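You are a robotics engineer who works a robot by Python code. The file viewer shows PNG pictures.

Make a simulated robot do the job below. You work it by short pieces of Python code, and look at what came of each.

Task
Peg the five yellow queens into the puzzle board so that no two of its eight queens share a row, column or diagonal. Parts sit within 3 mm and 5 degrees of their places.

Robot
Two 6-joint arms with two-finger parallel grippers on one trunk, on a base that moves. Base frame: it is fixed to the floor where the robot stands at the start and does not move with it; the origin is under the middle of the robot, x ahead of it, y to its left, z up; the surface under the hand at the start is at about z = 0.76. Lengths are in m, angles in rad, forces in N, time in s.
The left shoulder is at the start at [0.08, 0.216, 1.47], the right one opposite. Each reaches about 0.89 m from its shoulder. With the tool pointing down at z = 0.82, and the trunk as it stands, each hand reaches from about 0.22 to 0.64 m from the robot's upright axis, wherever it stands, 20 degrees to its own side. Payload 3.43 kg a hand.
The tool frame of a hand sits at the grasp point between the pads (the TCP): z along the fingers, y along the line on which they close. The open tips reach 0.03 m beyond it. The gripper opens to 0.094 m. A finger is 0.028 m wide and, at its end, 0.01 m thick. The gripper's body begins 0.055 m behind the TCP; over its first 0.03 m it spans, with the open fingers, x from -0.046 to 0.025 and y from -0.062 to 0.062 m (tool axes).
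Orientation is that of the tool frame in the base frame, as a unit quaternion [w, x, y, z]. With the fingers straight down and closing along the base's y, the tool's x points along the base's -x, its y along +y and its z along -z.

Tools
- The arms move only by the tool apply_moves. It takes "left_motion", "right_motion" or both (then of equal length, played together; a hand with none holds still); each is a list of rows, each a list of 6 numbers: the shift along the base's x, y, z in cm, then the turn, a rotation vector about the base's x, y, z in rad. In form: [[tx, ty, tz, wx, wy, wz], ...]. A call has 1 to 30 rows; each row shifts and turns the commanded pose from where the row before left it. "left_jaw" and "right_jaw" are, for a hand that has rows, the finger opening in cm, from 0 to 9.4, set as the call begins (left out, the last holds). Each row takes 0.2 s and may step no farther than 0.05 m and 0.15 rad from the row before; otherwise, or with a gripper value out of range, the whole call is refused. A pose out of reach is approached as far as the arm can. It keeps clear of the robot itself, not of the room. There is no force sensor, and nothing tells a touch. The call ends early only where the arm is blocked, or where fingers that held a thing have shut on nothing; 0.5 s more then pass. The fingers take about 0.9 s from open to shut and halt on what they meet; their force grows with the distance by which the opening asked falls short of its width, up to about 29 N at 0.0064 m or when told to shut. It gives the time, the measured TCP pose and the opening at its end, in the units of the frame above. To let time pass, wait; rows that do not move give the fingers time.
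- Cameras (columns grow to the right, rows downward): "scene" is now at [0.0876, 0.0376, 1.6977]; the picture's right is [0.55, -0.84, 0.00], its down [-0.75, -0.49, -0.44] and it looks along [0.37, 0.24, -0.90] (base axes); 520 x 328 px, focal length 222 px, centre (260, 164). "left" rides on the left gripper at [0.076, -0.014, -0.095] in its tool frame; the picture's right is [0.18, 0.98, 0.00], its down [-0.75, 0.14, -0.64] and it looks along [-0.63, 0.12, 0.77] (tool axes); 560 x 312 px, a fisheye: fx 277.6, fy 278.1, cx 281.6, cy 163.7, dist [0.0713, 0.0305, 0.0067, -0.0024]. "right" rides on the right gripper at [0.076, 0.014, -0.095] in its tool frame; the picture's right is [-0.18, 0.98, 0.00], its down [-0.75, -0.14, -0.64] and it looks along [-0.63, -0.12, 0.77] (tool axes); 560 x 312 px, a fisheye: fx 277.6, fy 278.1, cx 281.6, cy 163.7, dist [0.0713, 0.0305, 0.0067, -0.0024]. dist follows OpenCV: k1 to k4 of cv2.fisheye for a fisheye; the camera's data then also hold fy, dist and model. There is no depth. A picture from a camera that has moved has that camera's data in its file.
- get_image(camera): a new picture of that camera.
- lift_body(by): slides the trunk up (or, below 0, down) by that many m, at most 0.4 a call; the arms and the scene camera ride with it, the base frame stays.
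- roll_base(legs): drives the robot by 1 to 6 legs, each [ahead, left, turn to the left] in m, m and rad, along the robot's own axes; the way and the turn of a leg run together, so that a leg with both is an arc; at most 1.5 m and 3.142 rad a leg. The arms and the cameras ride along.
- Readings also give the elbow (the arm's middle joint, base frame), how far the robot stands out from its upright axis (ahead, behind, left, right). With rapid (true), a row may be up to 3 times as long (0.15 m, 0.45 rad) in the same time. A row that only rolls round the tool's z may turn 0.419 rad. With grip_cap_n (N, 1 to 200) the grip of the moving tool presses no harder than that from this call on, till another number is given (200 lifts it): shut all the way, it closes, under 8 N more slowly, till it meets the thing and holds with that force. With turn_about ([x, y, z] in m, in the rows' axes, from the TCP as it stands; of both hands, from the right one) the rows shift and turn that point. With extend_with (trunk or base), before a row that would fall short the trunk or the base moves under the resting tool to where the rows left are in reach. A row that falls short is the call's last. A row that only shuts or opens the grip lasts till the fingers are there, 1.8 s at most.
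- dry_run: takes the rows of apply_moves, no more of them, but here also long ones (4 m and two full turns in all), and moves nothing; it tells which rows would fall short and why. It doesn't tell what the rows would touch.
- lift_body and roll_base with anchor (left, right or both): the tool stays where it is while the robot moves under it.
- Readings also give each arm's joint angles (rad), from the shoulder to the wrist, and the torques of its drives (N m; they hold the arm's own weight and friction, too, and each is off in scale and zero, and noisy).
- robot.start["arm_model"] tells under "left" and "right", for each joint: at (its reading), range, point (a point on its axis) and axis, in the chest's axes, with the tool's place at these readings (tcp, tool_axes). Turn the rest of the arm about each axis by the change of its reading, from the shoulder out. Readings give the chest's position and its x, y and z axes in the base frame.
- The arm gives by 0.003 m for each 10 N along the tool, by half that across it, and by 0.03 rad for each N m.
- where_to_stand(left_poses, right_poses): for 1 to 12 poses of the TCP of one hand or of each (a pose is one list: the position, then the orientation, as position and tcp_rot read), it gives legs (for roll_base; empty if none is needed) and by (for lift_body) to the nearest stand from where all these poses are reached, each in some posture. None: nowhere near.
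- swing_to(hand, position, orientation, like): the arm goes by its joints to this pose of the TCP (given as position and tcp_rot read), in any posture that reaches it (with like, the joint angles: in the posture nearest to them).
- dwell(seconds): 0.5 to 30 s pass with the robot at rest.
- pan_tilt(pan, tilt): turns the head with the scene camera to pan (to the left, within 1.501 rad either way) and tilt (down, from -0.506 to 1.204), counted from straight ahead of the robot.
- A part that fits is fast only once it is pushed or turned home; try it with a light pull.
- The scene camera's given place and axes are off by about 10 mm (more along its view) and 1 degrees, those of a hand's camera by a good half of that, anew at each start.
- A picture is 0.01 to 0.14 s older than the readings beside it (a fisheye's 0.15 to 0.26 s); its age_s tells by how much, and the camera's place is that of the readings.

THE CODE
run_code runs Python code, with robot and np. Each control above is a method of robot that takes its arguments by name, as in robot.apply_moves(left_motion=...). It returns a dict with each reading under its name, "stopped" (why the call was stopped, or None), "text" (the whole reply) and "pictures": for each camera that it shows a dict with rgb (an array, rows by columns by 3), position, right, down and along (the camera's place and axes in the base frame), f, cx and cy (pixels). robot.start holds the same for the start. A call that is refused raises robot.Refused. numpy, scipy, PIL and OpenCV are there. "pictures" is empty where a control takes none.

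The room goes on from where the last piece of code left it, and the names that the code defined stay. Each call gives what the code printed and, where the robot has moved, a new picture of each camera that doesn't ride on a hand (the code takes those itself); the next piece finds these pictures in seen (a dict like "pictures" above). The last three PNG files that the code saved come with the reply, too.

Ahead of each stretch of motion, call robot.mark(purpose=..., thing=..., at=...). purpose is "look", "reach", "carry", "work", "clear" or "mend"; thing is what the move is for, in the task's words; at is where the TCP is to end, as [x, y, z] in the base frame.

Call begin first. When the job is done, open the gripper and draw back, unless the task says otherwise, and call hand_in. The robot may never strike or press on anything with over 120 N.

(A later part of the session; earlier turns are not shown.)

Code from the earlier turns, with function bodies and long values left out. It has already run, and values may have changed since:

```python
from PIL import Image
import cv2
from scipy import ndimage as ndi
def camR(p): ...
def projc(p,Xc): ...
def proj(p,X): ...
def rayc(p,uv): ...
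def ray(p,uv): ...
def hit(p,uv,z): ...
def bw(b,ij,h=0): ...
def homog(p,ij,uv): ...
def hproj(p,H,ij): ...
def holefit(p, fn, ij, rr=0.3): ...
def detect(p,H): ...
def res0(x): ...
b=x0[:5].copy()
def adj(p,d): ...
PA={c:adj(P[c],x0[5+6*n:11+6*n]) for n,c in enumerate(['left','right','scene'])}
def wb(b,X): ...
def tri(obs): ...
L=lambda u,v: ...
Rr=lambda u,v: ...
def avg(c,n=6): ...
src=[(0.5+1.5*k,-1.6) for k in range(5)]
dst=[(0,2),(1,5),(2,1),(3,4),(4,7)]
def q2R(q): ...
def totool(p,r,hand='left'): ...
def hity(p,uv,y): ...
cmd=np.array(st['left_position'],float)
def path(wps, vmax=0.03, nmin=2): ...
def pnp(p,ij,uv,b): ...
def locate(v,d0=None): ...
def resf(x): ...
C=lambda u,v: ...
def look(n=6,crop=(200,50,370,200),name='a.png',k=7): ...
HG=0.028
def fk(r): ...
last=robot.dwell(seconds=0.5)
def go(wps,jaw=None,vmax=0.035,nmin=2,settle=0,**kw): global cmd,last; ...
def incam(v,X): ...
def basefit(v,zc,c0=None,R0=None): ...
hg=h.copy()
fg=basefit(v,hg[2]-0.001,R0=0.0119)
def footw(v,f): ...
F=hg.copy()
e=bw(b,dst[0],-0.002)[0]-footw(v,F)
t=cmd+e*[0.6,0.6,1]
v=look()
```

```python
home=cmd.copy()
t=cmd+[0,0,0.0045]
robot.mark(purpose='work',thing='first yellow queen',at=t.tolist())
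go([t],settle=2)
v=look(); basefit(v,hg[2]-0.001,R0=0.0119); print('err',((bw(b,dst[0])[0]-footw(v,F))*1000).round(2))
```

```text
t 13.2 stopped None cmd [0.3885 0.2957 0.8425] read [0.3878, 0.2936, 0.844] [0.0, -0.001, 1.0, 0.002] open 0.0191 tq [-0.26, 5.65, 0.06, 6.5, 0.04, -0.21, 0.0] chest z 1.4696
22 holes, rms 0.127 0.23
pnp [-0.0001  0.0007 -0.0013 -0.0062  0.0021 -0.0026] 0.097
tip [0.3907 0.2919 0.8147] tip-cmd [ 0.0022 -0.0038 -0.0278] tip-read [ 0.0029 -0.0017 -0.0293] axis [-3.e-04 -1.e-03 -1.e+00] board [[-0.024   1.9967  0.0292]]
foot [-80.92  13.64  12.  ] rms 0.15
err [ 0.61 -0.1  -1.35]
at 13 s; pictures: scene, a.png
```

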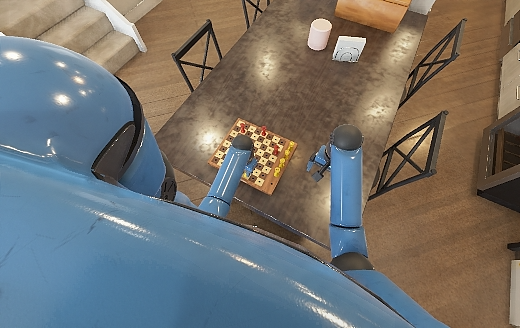

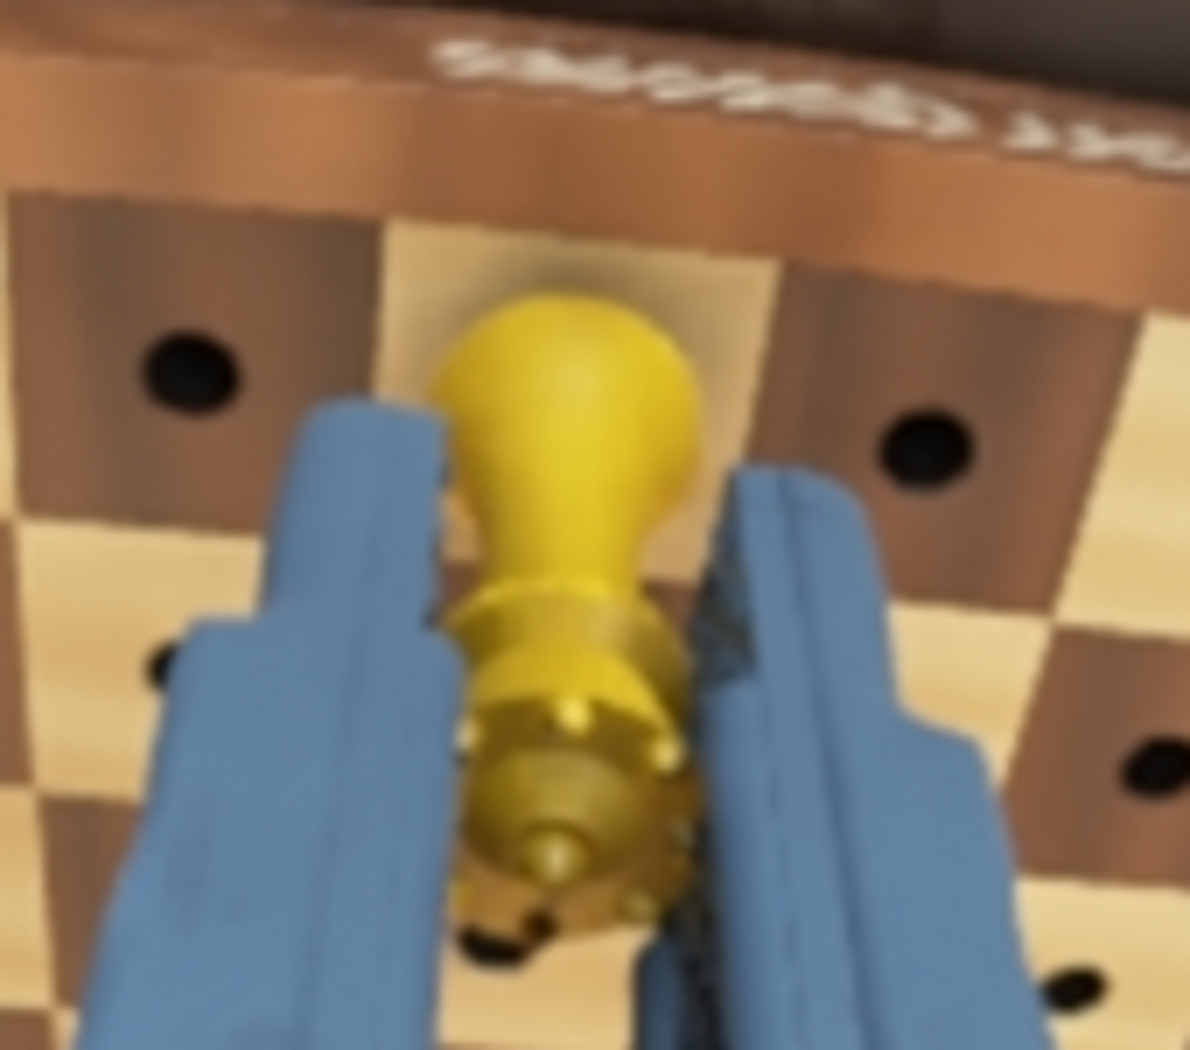

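```python
pr=PA['right']; out=[]
for ij in [(3.5,-1.6),(5,-1.6),(5,0),(7,3)]:
    X=bw(b,ij)[0]; d=X-pr['position']; d[2]=0; d/=np.linalg.norm(d); s_=np.array([-d[1],d[0],0])
    hh=np.arange(0.085,-0.03,-0.000125); ww=np.arange(-0.018,0.018,0.000125); A,B=np.meshgrid(hh,ww,indexing='ij')
    uv=proj(pr,X+np.outer(A.ravel(),[0,0,1])+np.outer(B.ravel(),s_))
    im=np.stack([ndi.map_coordinates(pr['rgb'][:,:,k].astype(float),[uv[:,1],uv[:,0]],order=3).reshape(A.shape) for k in range(3)],2).clip(0,255).astype(np.uint8).copy()
    for hz,rr in [(0.0,0.0118),(0.0555,0.0098)]:
        for a in np.linspace(0,2*np.pi,40):
            Q=X+[rr*np.cos(a),rr*np.sin(a),hz]; r_=Q-pr['position']; k=((X-pr['position'])@d)/(r_@d); W=pr['position']+k*r_-X
            cv2.circle(im,(int((W@s_+0.018)/0.000125),int((0.085-W[2])/0.000125)),2,(0,0,255),-1)
    out.append(im)
Image.fromarray(np.hstack(out)).save('a.png')
```

```text
at 13 s; pictures: a.png
```

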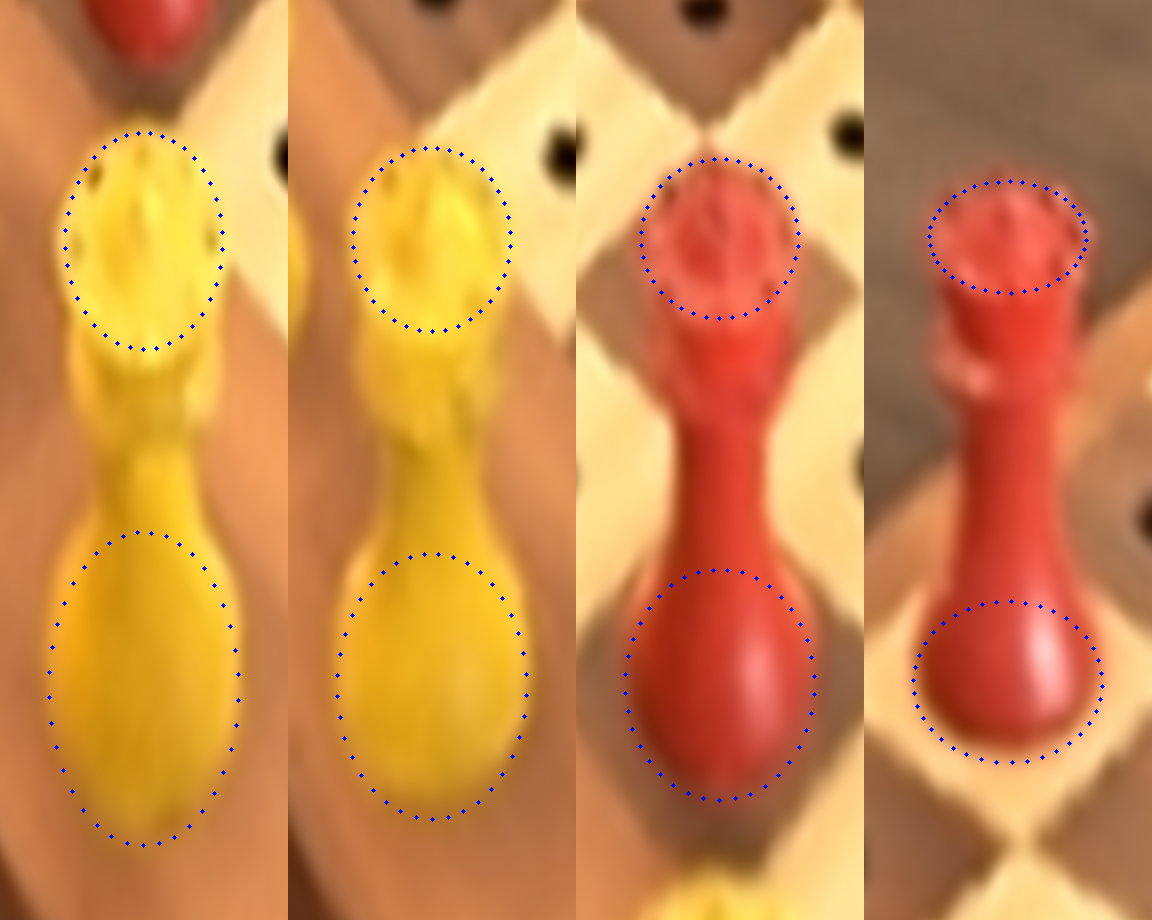

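```python
names=['first','second','third','fourth','fifth']; names=[n+' yellow queen' for n in names]
def arch(A,B,ztop,r=0.025):
    A=np.array(A,float);B=np.array(B,float); d=B-A; d[2]=0; Ld=np.linalg.norm(d); d/=Ld; rh=min(2*r,Ld/2); W=[]
    ra=min(r,ztop-A[2]); rb=min(r,ztop-B[2])
    for a in np.linspace(0,np.pi/2,8): W.append(np.r_[A[:2]+d[:2]*rh*(1-np.cos(a)),ztop-ra+ra*np.sin(a)])
    for a in np.linspace(np.pi/2,0,8): W.append(np.r_[B[:2]-d[:2]*rh*(1-np.cos(a)),ztop-rb+rb*np.sin(a)])
    return W+[B]
robot.mark(purpose='work',thing=names[0],at=(home+[0,0,0.001]).tolist())
go([home+[0.0002,0,0.001]])
def release_and_reach(k,off):
    global v
    robot.mark(purpose='clear',thing=names[k-1],at=cmd.tolist())
    go([cmd.copy()],jaw=3.8)
    t=bw(b,src[k],HG)[0]-off
    robot.mark(purpose='reach',thing=names[k],at=t.tolist())
    go(arch(cmd,t,t[2]+0.062),vmax=0.03,settle=2)
    v=look(); print('err',((bw(b,src[k],HG)[0]-v['tip'])*1000).round(2))
    Image.fromarray(v['p']['rgb']).resize((1120,624),Image.BICUBIC).save('b.png')
release_and_reach(1,np.array([0.0019,-0.003,-0.0278]))
```

```text
t 13.9 stopped None cmd [0.3887 0.2957 0.839 ] read [0.3889, 0.2941, 0.8423] [0.0, -0.001, 1.0, 0.001] open 0.0191 tq [0.1, 5.16, -0.13, 5.06, 0.13, 0.03, -0.03] chest z 1.4702
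t 14.8 stopped None cmd [0.3887 0.2957 0.839 ] read [0.3879, 0.2943, 0.84] [-0.001, -0.001, 1.0, 0.001] open 0.0382 tq [0.0, 6.08, -0.28, 6.88, 0.0, -0.09, 0.01] chest z 1.4699
t 17.8 stopped None cmd [0.4626 0.1818 0.8413] read [0.4628, 0.1806, 0.8406] [0.0, -0.001, 1.0, 0.001] open 0.0382 tq [-0.22, 9.33, -0.25, 6.35, -0.01, 0.05, 0.05] chest z 1.4699
34 holes, rms 0.137 0.26
pnp [-0.0024  0.001  -0.0012 -0.0057  0.0026 -0.0011] 0.099
tip [0.4649 0.1798 0.8121] tip-cmd [ 0.0022 -0.002  -0.0291] tip-read [ 0.0021 -0.0008 -0.0285] axis [-0.0014 -0.0011 -1.    ] board [[ 2.0124 -1.5706  0.0267]]
err [-0.34 -0.99  1.34]
at 18 s; pictures: scene, a.png, b.png
```

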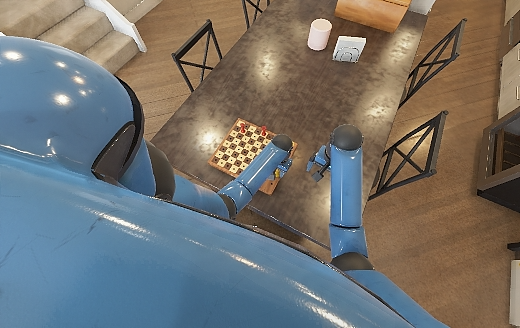

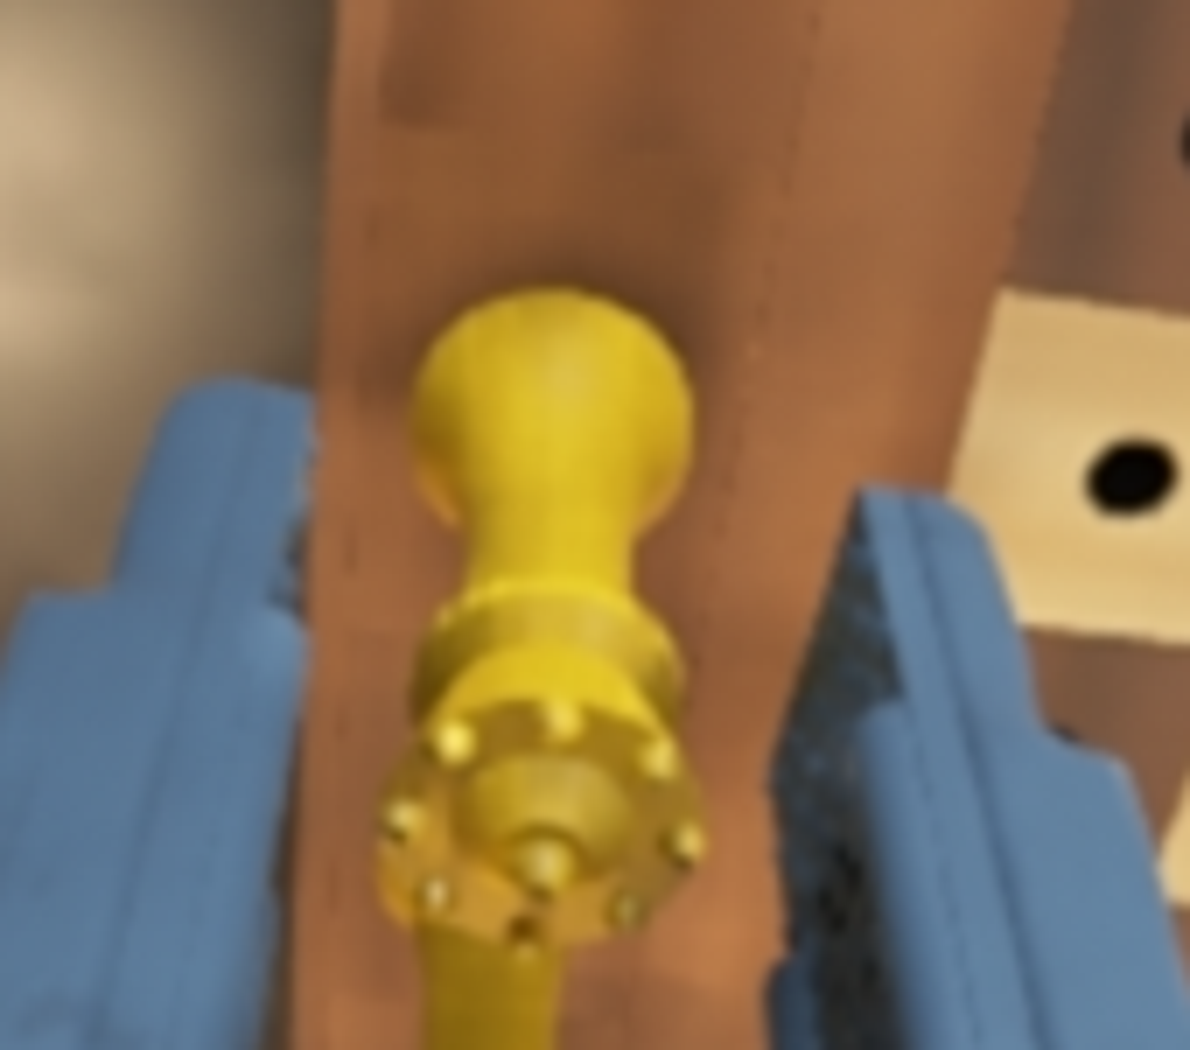

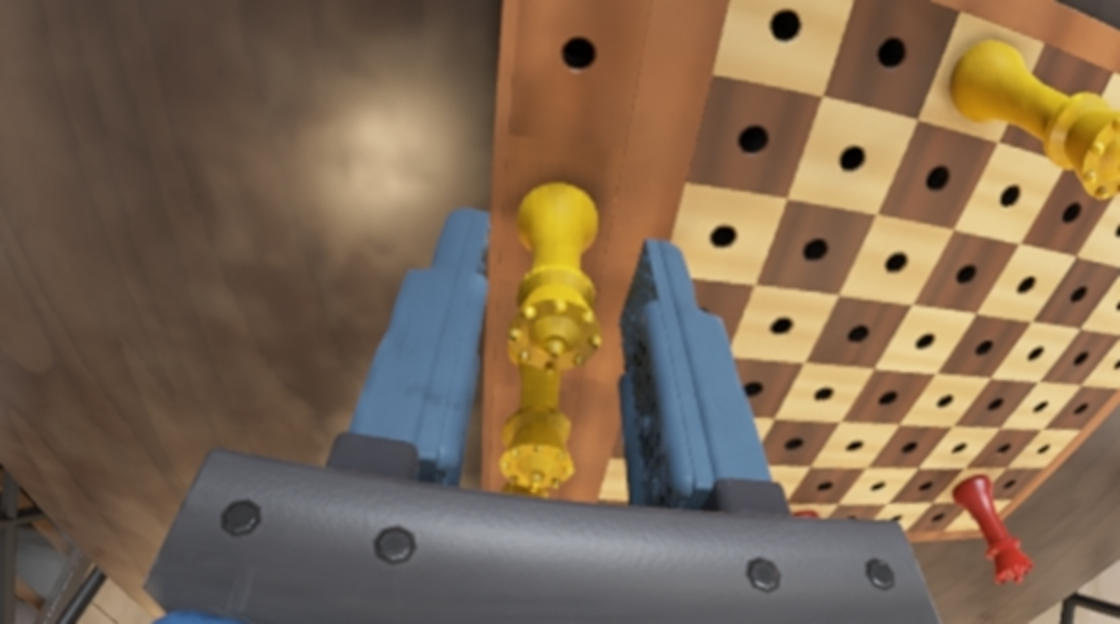

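```python
def pick_and_carry(k,doff=np.zeros(3),lift=0.045,hover=0.018):
    global v,F,fg
    e=bw(b,src[k],HG)[0]-v['tip']+[0,-0.0003,0]; e[2]=0
    assert np.linalg.norm(e)<0.004
    robot.mark(purpose='reach',thing=names[k],at=(cmd+e).tolist())
    r=go([cmd+e],jaw=0,nmin=1,settle=4)
    assert 0.016<r['left_opening']<0.022
    v=look(name='b.png'); F=incam(v,bw(b,src[k])[0]); print('hole',(F*1000).round(2)); fg=basefit(v,F[2]-0.001,R0=0.0119)
    t=cmd+bw(b,dst[k],hover)[0]-bw(b,src[k])[0]+doff
    robot.mark(purpose='carry',thing=names[k],at=(t-[0,0,hover]).tolist())
    go(arch(cmd,t,cmd[2]+lift,r=0.015),vmax=0.025,settle=2)
    v=look(); basefit(v,F[2]-0.001,R0=0.0119); print('err',((bw(b,dst[k])[0]-footw(v,F))*1000).round(2))
pick_and_carry(1,np.array([-0.0005,0.002,0]))
```

```text
t 18.8 stopped None cmd [0.4623 0.1805 0.8413] read [0.4626, 0.1787, 0.8413] [0.0, -0.001, 1.0, 0.002] open 0.019 tq [-0.54, 10.2, -0.24, 6.48, 0.19, 0.02, -0.01] chest z 1.47
38 holes, rms 0.134 0.28
pnp [-0.0021 -0.0002 -0.0015 -0.006   0.001  -0.0027] 0.099
tip [0.4639 0.1784 0.8126] tip-cmd [ 0.0016 -0.0021 -0.0287] tip-read [ 0.0013 -0.0003 -0.0287] axis [-0.0012 -0.     -1.    ] board [[ 1.9798 -1.6112  0.0271]]
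hole [-80.67  13.91 149.1 ]
foot [-81.29  13.5   12.  ] rms 0.13
t 22.7 stopped None cmd [0.4149 0.3959 0.8593] read [0.415, 0.3952, 0.8597] [0.0, -0.001, 1.0, 0.001] open 0.019 tq [0.19, 9.09, -0.19, 6.95, -0.02, -0.08, -0.05] chest z 1.4699
26 holes, rms 0.144 0.29
pnp [-0.0008 -0.0013 -0.0006 -0.0046  0.0035 -0.0022] 0.117
tip [0.4173 0.3914 0.8311] tip-cmd [ 0.0023 -0.0045 -0.0281] tip-read [ 0.0023 -0.0038 -0.0286] axis [-2.9e-03  3.0e-04 -1.0e+00] board [[0.9865 4.9776 0.0457]]
foot [-81.97  13.8   12.  ] rms 0.51
err [ -0.2    0.34 -18.55]
at 23 s; pictures: scene, b.png, a.png
```

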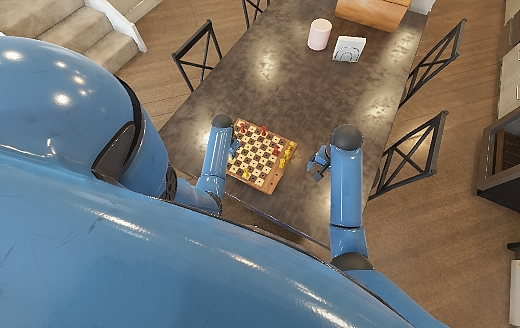

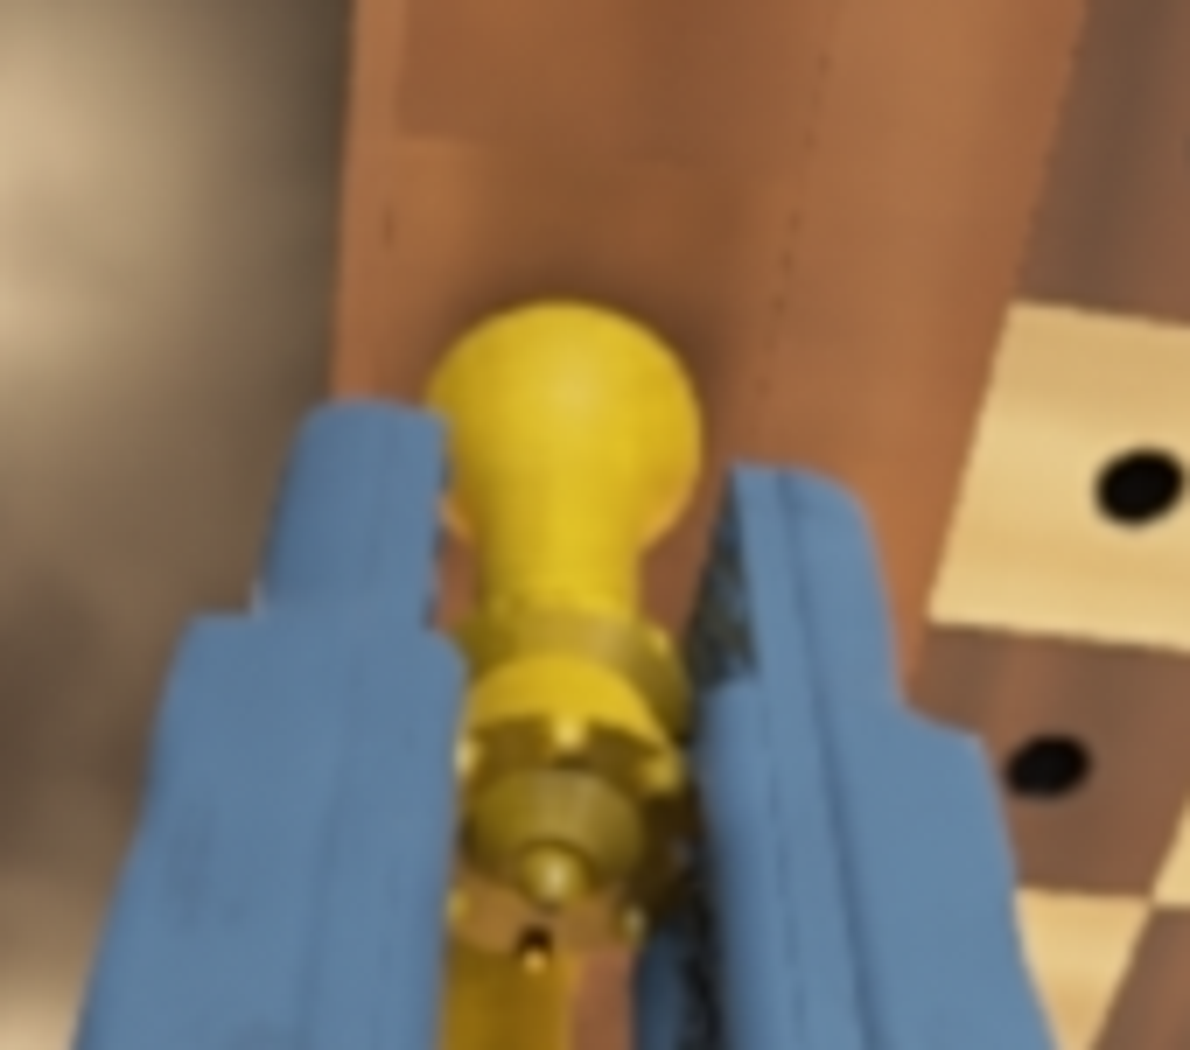

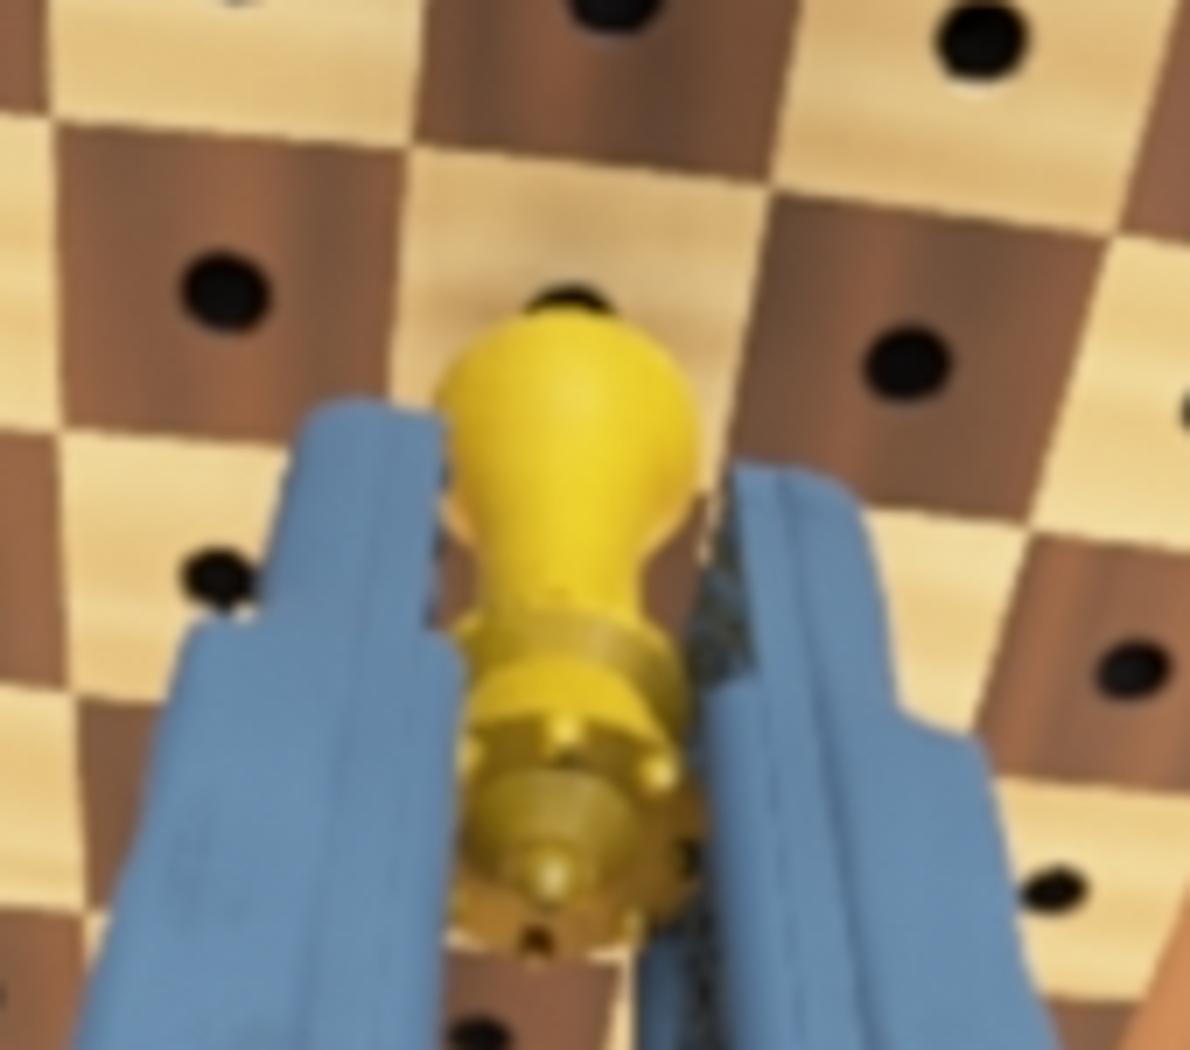

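```python
def insert(k,exy):
    global v
    e=bw(b,dst[k],0.006)[0]-footw(v,F); t=cmd+[exy[0],exy[1],e[2]]; tq0=np.array(last['left_joint torques'])
    go([cmd+[exy[0],exy[1],-0.002],t],vmax=0.005,settle=1)
    v=look(name='b.png'); f=basefit(v,F[2]-0.001,R0=0.0119); e=bw(b,dst[k])[0]-footw(v,F); dq=np.array(last['left_joint torques'])-tq0
    ef=bw(b,dst[k])[0]-footw(v,[f[0]+0.0004,f[1],F[2]])
    print('err',(e*1000).round(2),'foot err',(ef*1000).round(2),'dq',dq.round(2))
    if e[2]<-0.008 or dq[3]<-1.3 or np.linalg.norm(ef[:2])>0.0012: print('CHECK'); return False
    t=cmd+e*[0.6,0.6,1]+[0,0,-0.0015]
    robot.mark(purpose='work',thing=names[k],at=t.tolist())
    go([t],vmax=0.005,settle=1)
    v=look(); basefit(v,F[2]-0.001,R0=0.0119); print('err',((bw(b,dst[k])[0]-footw(v,F))*1000).round(2)); return True
insert(1,[-0.0004,0.0003])
```

```text
t 23.9 stopped None cmd [0.4145 0.3962 0.8467] read [0.4139, 0.396, 0.8458] [0.0, -0.001, 1.0, 0.001] open 0.019 tq [-0.29, 9.66, -0.13, 6.27, -0.08, -0.03, 0.0] chest z 1.4699
25 holes, rms 0.144 0.3
pnp [-0.0004 -0.0011 -0.0007 -0.0039  0.0038 -0.0028] 0.113
tip [0.4163 0.3918 0.8194] tip-cmd [ 0.0018 -0.0043 -0.0273] tip-read [ 0.0024 -0.0042 -0.0264] axis [-2.3e-03 -2.0e-04 -1.0e+00] board [[0.957  4.993  0.0339]]
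foot [-81.6   13.73  12.  ] rms 0.13
err [ 0.78 -0.09 -6.82] foot err [ 0.25  0.09 -6.82] dq [-0.48  0.57  0.06 -0.68 -0.06  0.05  0.05]
t 24.8 stopped None cmd [0.415  0.3961 0.8384] read [0.4145, 0.3949, 0.8413] [0.0, -0.001, 1.0, 0.001] open 0.019 tq [0.26, 7.85, -0.17, 5.61, 0.13, 0.02, -0.04] chest z 1.4704
24 holes, rms 0.136 0.23
pnp [-0.0008 -0.0013 -0.0002 -0.0037  0.0031 -0.0033] 0.112
tip [0.417  0.3915 0.8127] tip-cmd [ 0.002  -0.0046 -0.0257] tip-read [ 0.0025 -0.0034 -0.0286] axis [-3.3e-03 -1.0e-04 -1.0e+00] board [[0.9784 4.9816 0.0272]]
foot [-81.37  13.73  12.  ] rms 0.15
err [ 0.09  0.24 -0.11]
at 25 s; pictures: scene, b.png, a.png
```

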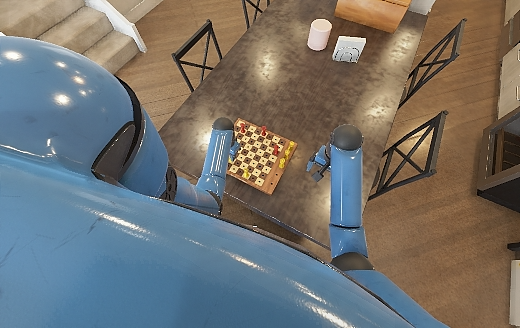

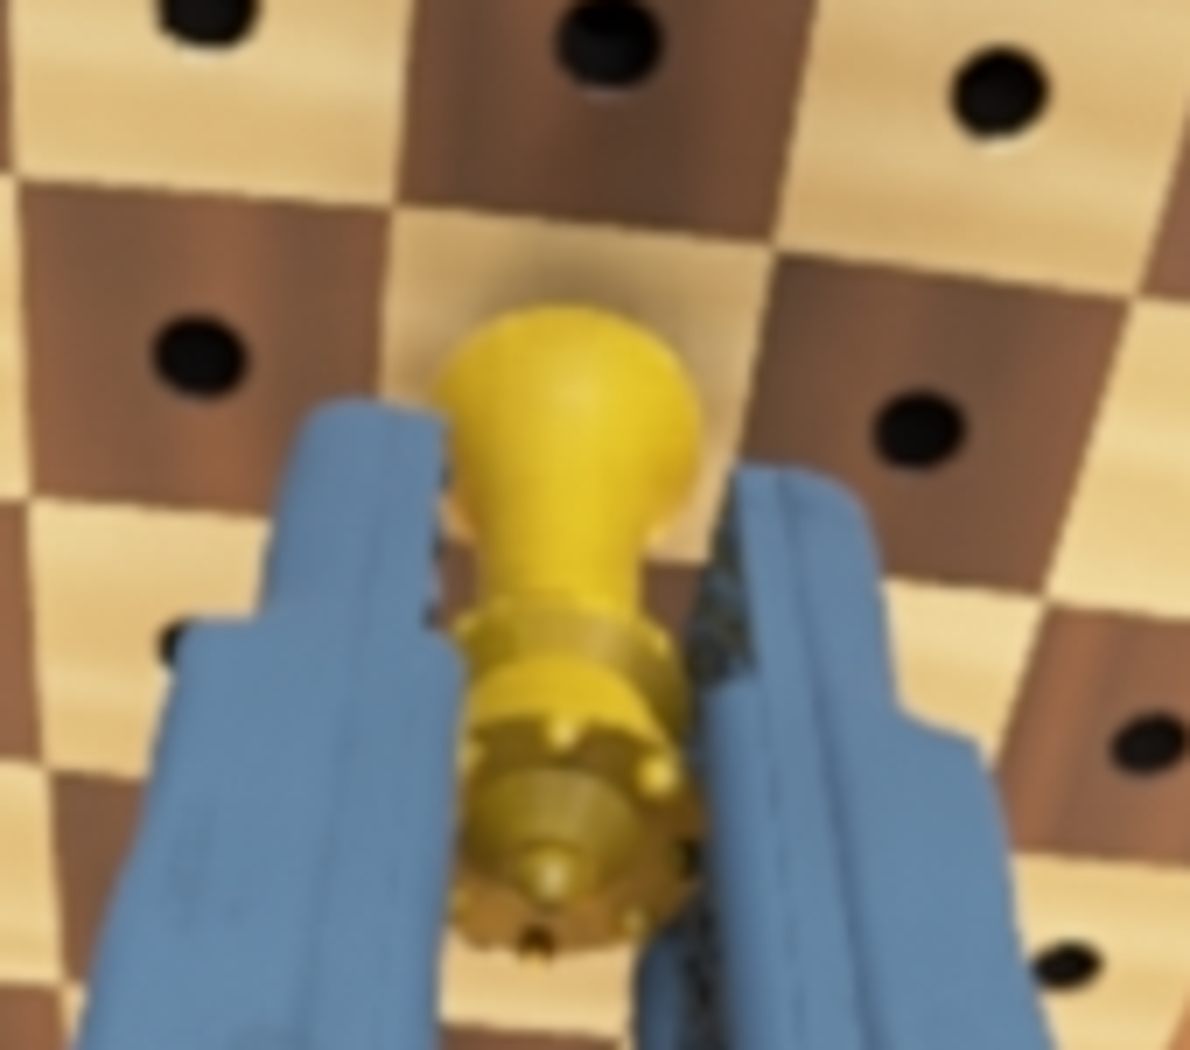

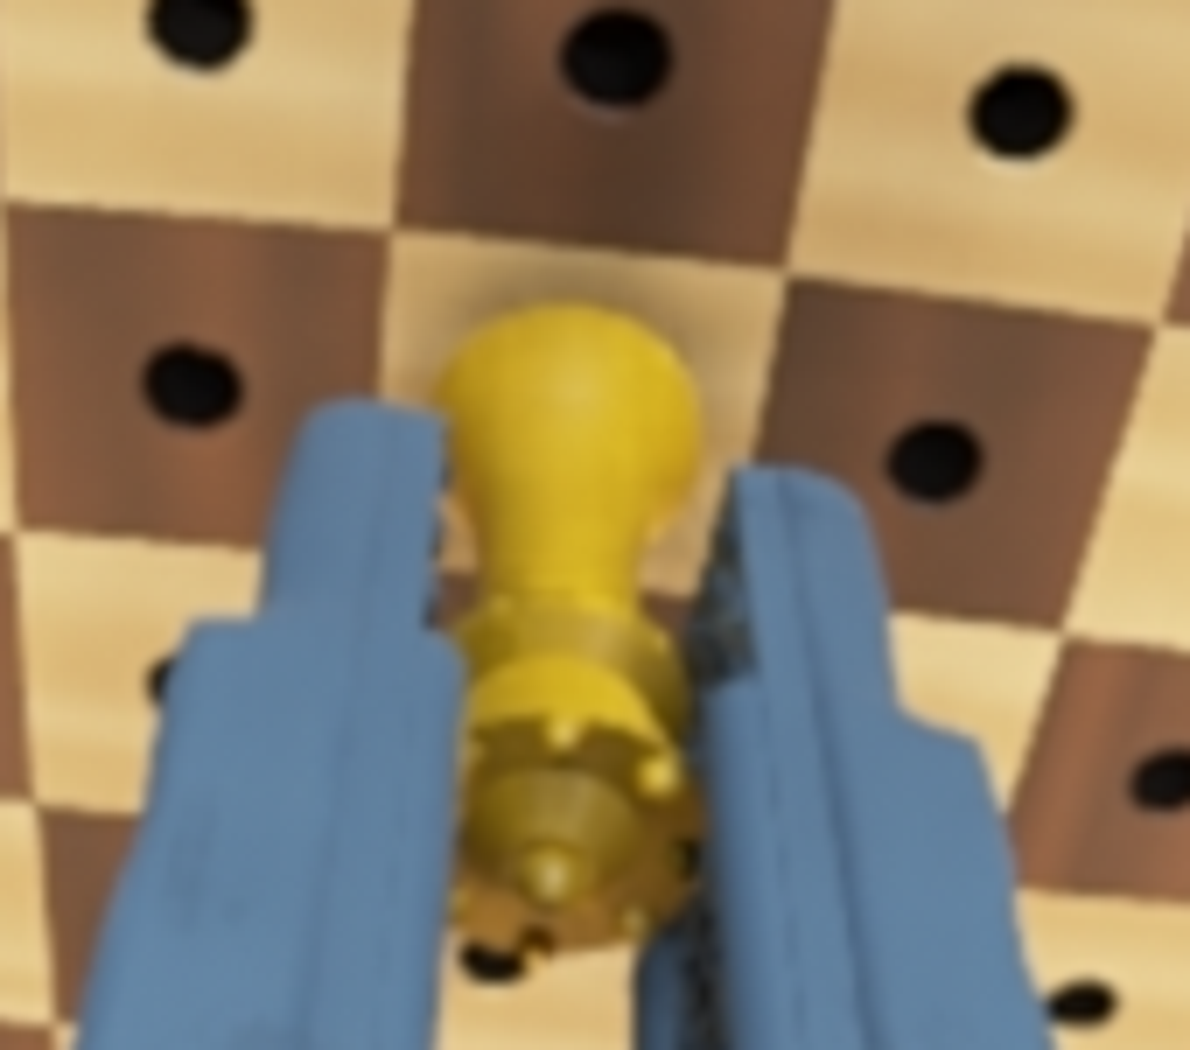

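```python
release_and_reach(2,np.array([0.0018,-0.0018,-0.029]))
pr,_=avg('right',4); Image.fromarray(pr['rgb']).crop((360,0,560,170)).resize((1000,850),Image.BICUBIC).save('c.png')
```

```text
t 25.8 stopped None cmd [0.415  0.3961 0.8384] read [0.4139, 0.3953, 0.8376] [0.0, -0.001, 1.0, 0.001] open 0.0383 tq [0.27, 9.7, -0.28, 6.94, -0.02, -0.12, -0.01] chest z 1.4697
t 29.6 stopped None cmd [0.5117 0.1839 0.8425] read [0.5117, 0.1824, 0.8434] [0.001, -0.001, 1.0, 0.001] open 0.0383 tq [0.18, 12.35, -0.13, 6.44, 0.04, -0.12, -0.01] chest z 1.4697
35 holes, rms 0.138 0.29
pnp [-0.0035  0.0012 -0.0016 -0.0064  0.002  -0.0035] 0.107
tip [0.513  0.1797 0.8144] tip-cmd [ 0.0013 -0.0041 -0.0281] tip-read [ 0.0013 -0.0027 -0.029 ] axis [-1.e-04 -5.e-04 -1.e+00] board [[ 3.4789 -1.6703  0.0289]]
err [ 0.54  2.34 -0.88]
at 30 s; pictures: scene, a.png, b.png, c.png
```

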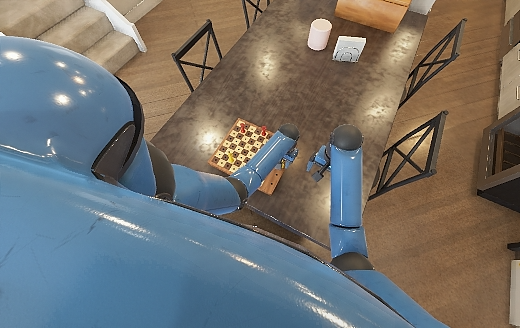

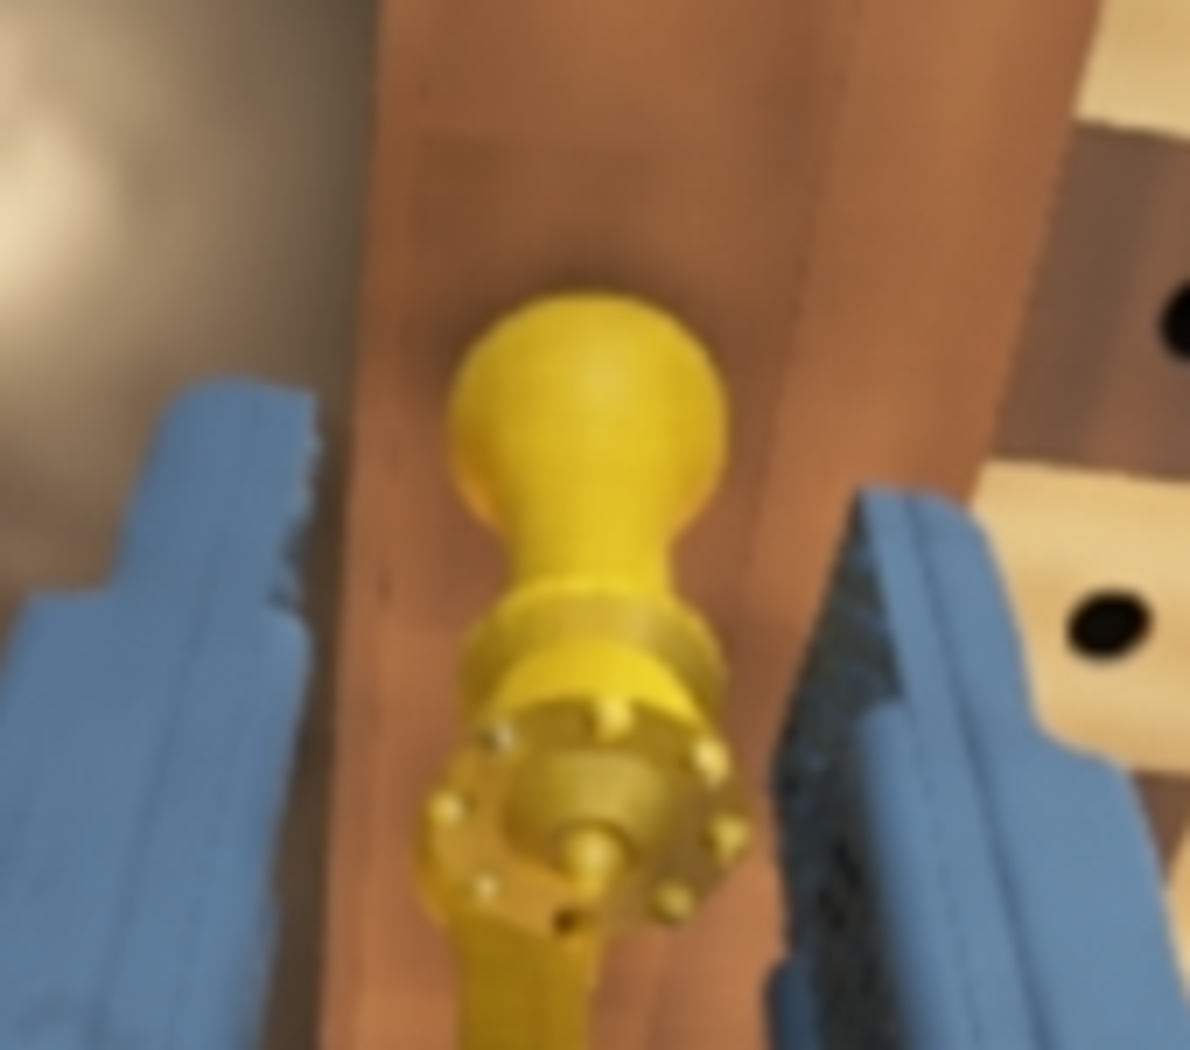

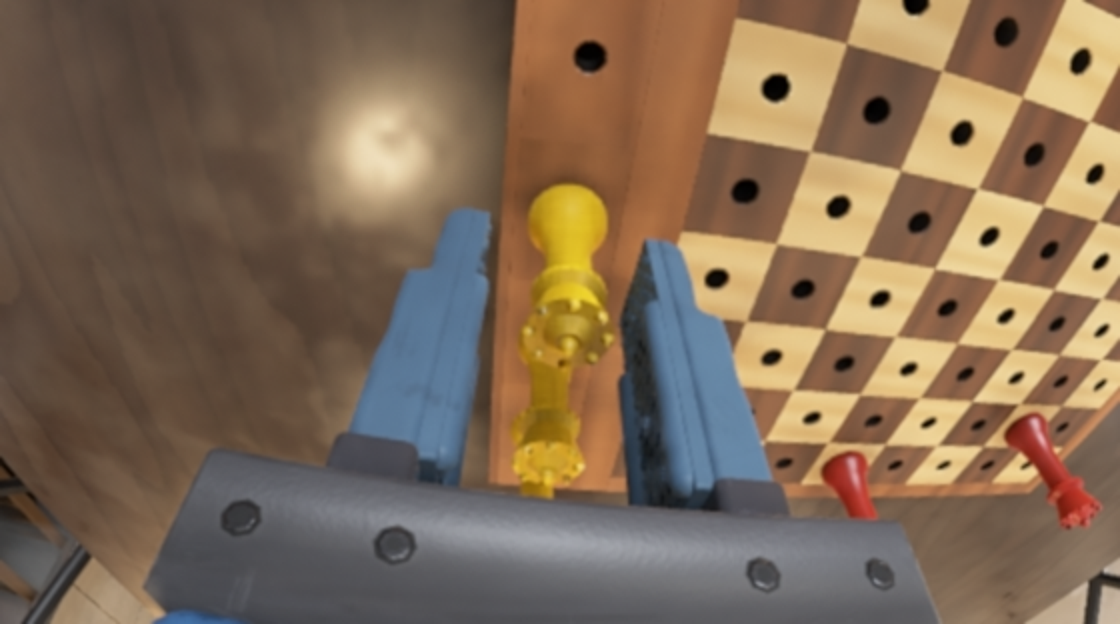

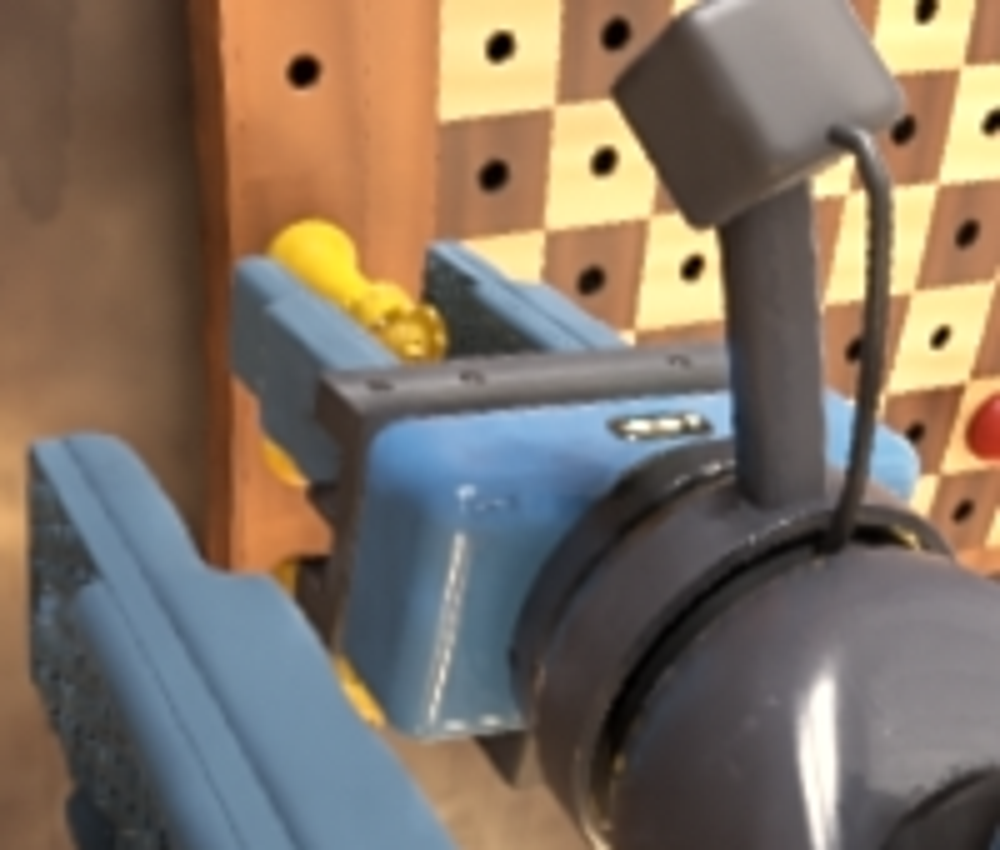

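```python
pick_and_carry(2,np.array([-0.0003,0.0005,0]),lift=0.04)
```

```text
t 30.7 stopped None cmd [0.5123 0.1859 0.8425] read [0.5118, 0.1837, 0.8433] [0.0, -0.001, 1.0, 0.001] open 0.019 tq [0.19, 12.5, -0.46, 6.4, 0.03, -0.05, -0.03] chest z 1.4697
35 holes, rms 0.13 0.27
pnp [-0.0021  0.0006 -0.0009 -0.0057  0.0022 -0.0034] 0.096
tip [0.5135 0.1818 0.8155] tip-cmd [ 0.0012 -0.0041 -0.027 ] tip-read [ 0.0017 -0.0019 -0.0278] axis [-1.e-04 -1.e-03 -1.e+00] board [[ 3.4978 -1.6063  0.03  ]]
hole [-80.06  13.74 152.01]
foot [-80.49  13.69  12.  ] rms 0.09
t 33.0 stopped None cmd [0.4574 0.2681 0.8605] read [0.4564, 0.2677, 0.8624] [0.0, -0.001, 1.0, 0.001] open 0.019 tq [0.1, 9.55, -0.18, 6.98, 0.02, -0.12, 0.03] chest z 1.4697
33 holes, rms 0.14 0.26
pnp [-0.0016 -0.0012 -0.0008 -0.005   0.0026 -0.004 ] 0.1
tip [0.4581 0.2649 0.8331] tip-cmd [ 0.0008 -0.0031 -0.0273] tip-read [ 0.0017 -0.0028 -0.0293] axis [-4.e-04 -9.e-04 -1.e+00] board [[1.9777 1.0391 0.0477]]
foot [-80.08  13.77  12.  ] rms 0.22
err [  0.76  -1.45 -17.65]
at 33 s; pictures: scene, b.png, a.png
```

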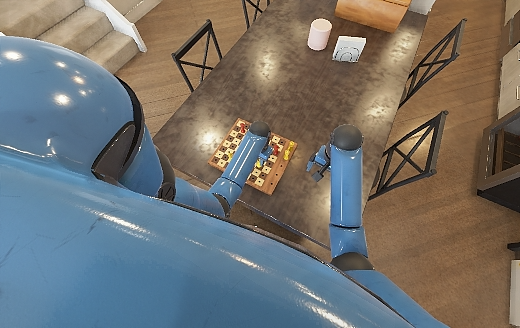

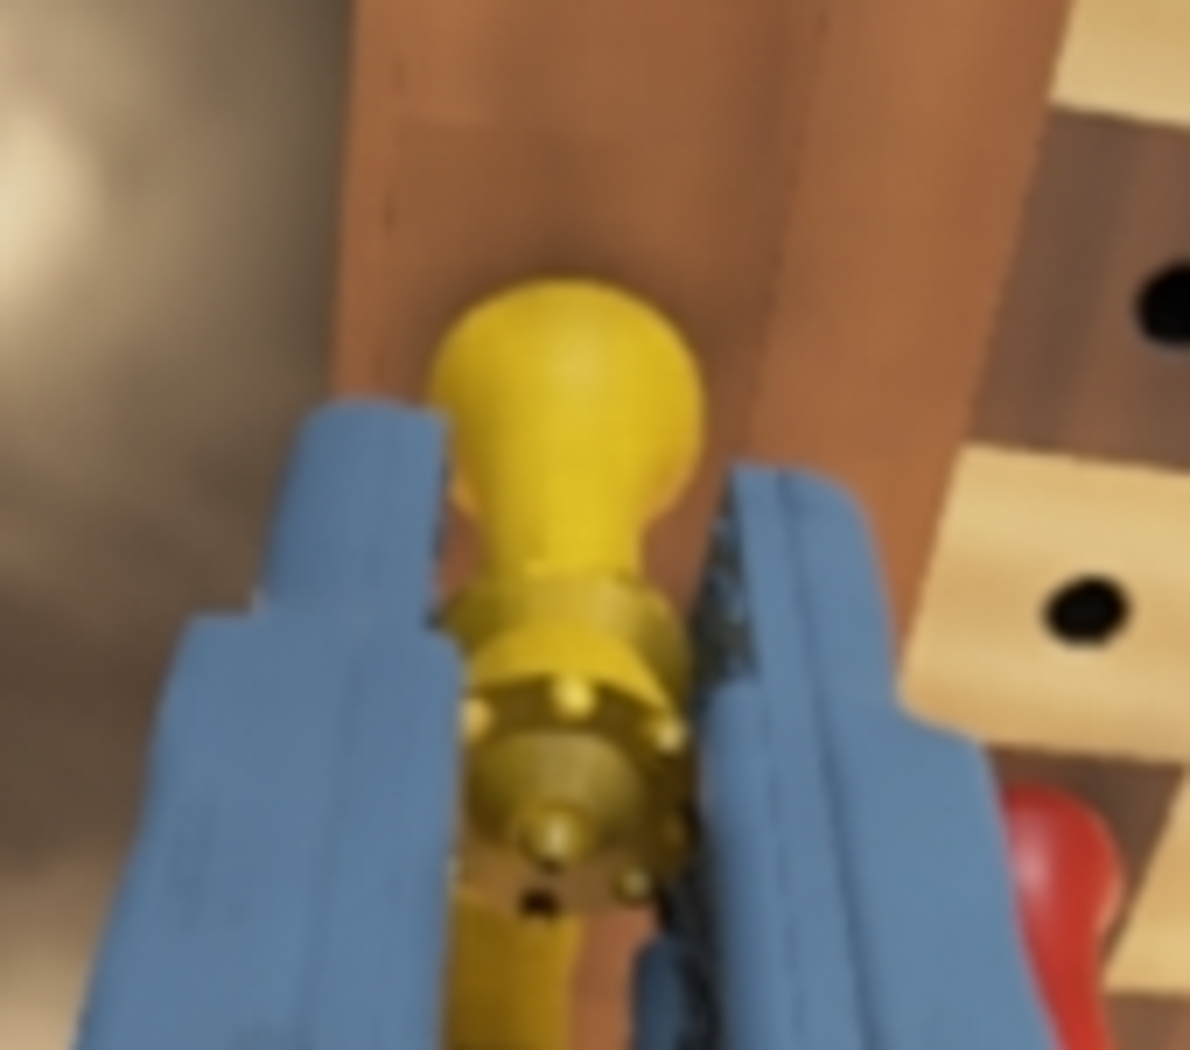

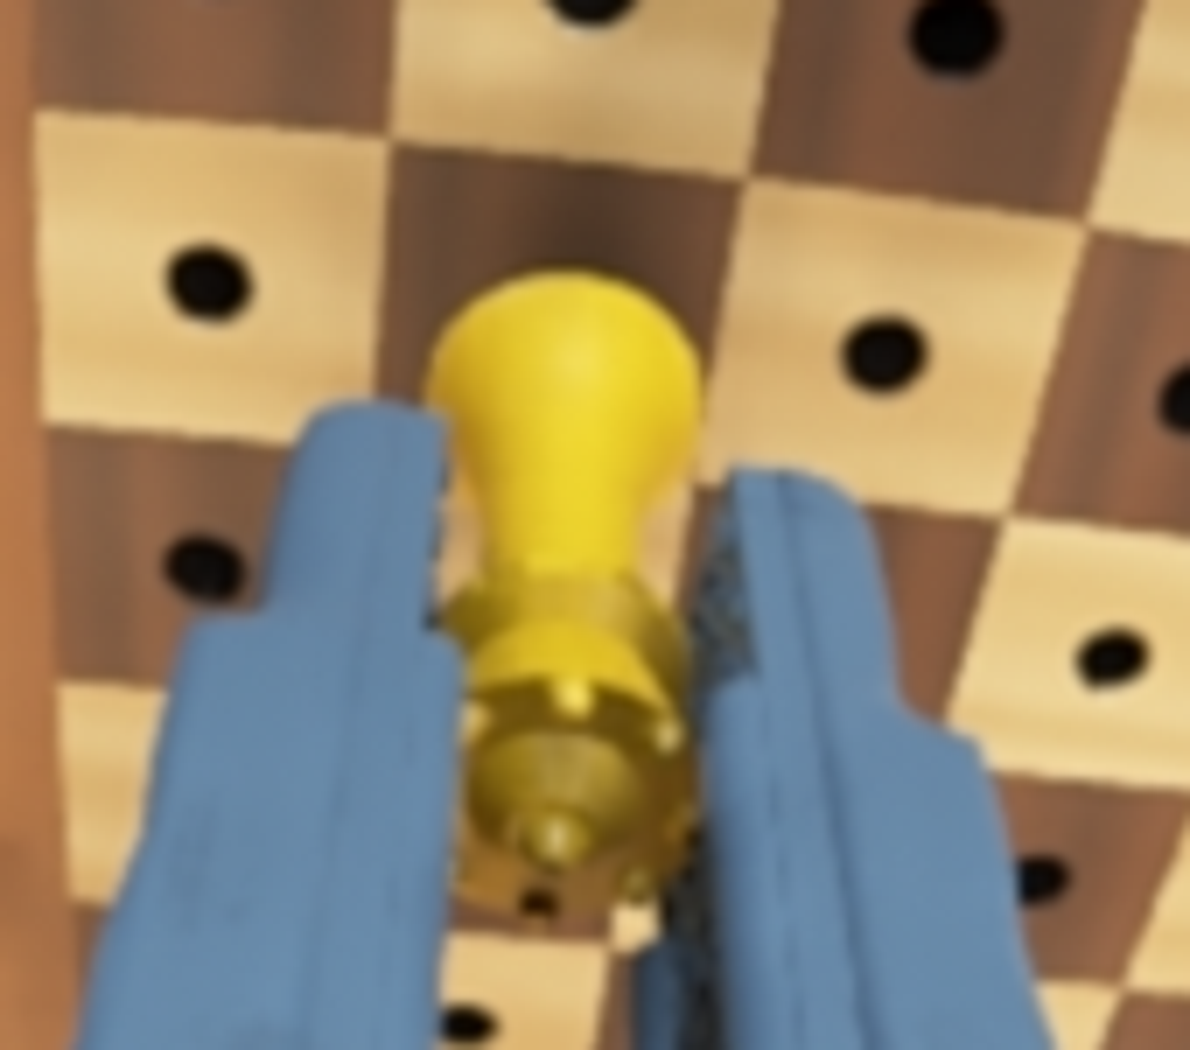

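```python
insert(2,[0.0011,-0.0013])
```

```text
t 34.1 stopped None cmd [0.4585 0.2668 0.8488] read [0.4599, 0.2657, 0.8496] [-0.001, -0.001, 1.0, 0.002] open 0.019 tq [-0.26, 9.67, -0.26, 6.7, 0.07, 0.23, -0.02] chest z 1.4698
32 holes, rms 0.142 0.36
pnp [-0.0036  0.0008  0.0007 -0.0052  0.0002 -0.0031] 0.102
tip [0.4604 0.2639 0.823 ] tip-cmd [ 0.002  -0.0029 -0.0259] tip-read [ 0.0005 -0.0018 -0.0266] axis [-8.e-04 -7.e-04 -1.e+00] board [[2.0466 1.0019 0.0375]]
foot [-79.6  13.7  12. ] rms 0.26
err [-1.55 -0.38 -7.48] foot err [-0.69 -0.34 -7.48] dq [-0.36  0.12 -0.08 -0.28  0.05  0.35 -0.05]
t 35.0 stopped None cmd [0.4575 0.2665 0.8399] read [0.458, 0.2657, 0.8434] [0.001, 0.0, 1.0, 0.002] open 0.019 tq [-0.54, 7.36, -0.17, 5.56, 0.34, -0.06, 0.02] chest z 1.4703
30 holes, rms 0.168 0.49
pnp [-0.0023 -0.0005 -0.0003 -0.0088  0.0046 -0.0035] 0.12
tip [0.4606 0.2633 0.8155] tip-cmd [ 0.003  -0.0032 -0.0243] tip-read [ 0.0026 -0.0024 -0.0279] axis [ 6.e-04  2.e-04 -1.e+00] board [[2.0494 0.9836 0.0301]]
foot [-79.24  13.64  12.  ] rms 0.22
err [-1.73  0.18 -0.04]
at 35 s; pictures: scene, b.png, a.png
```

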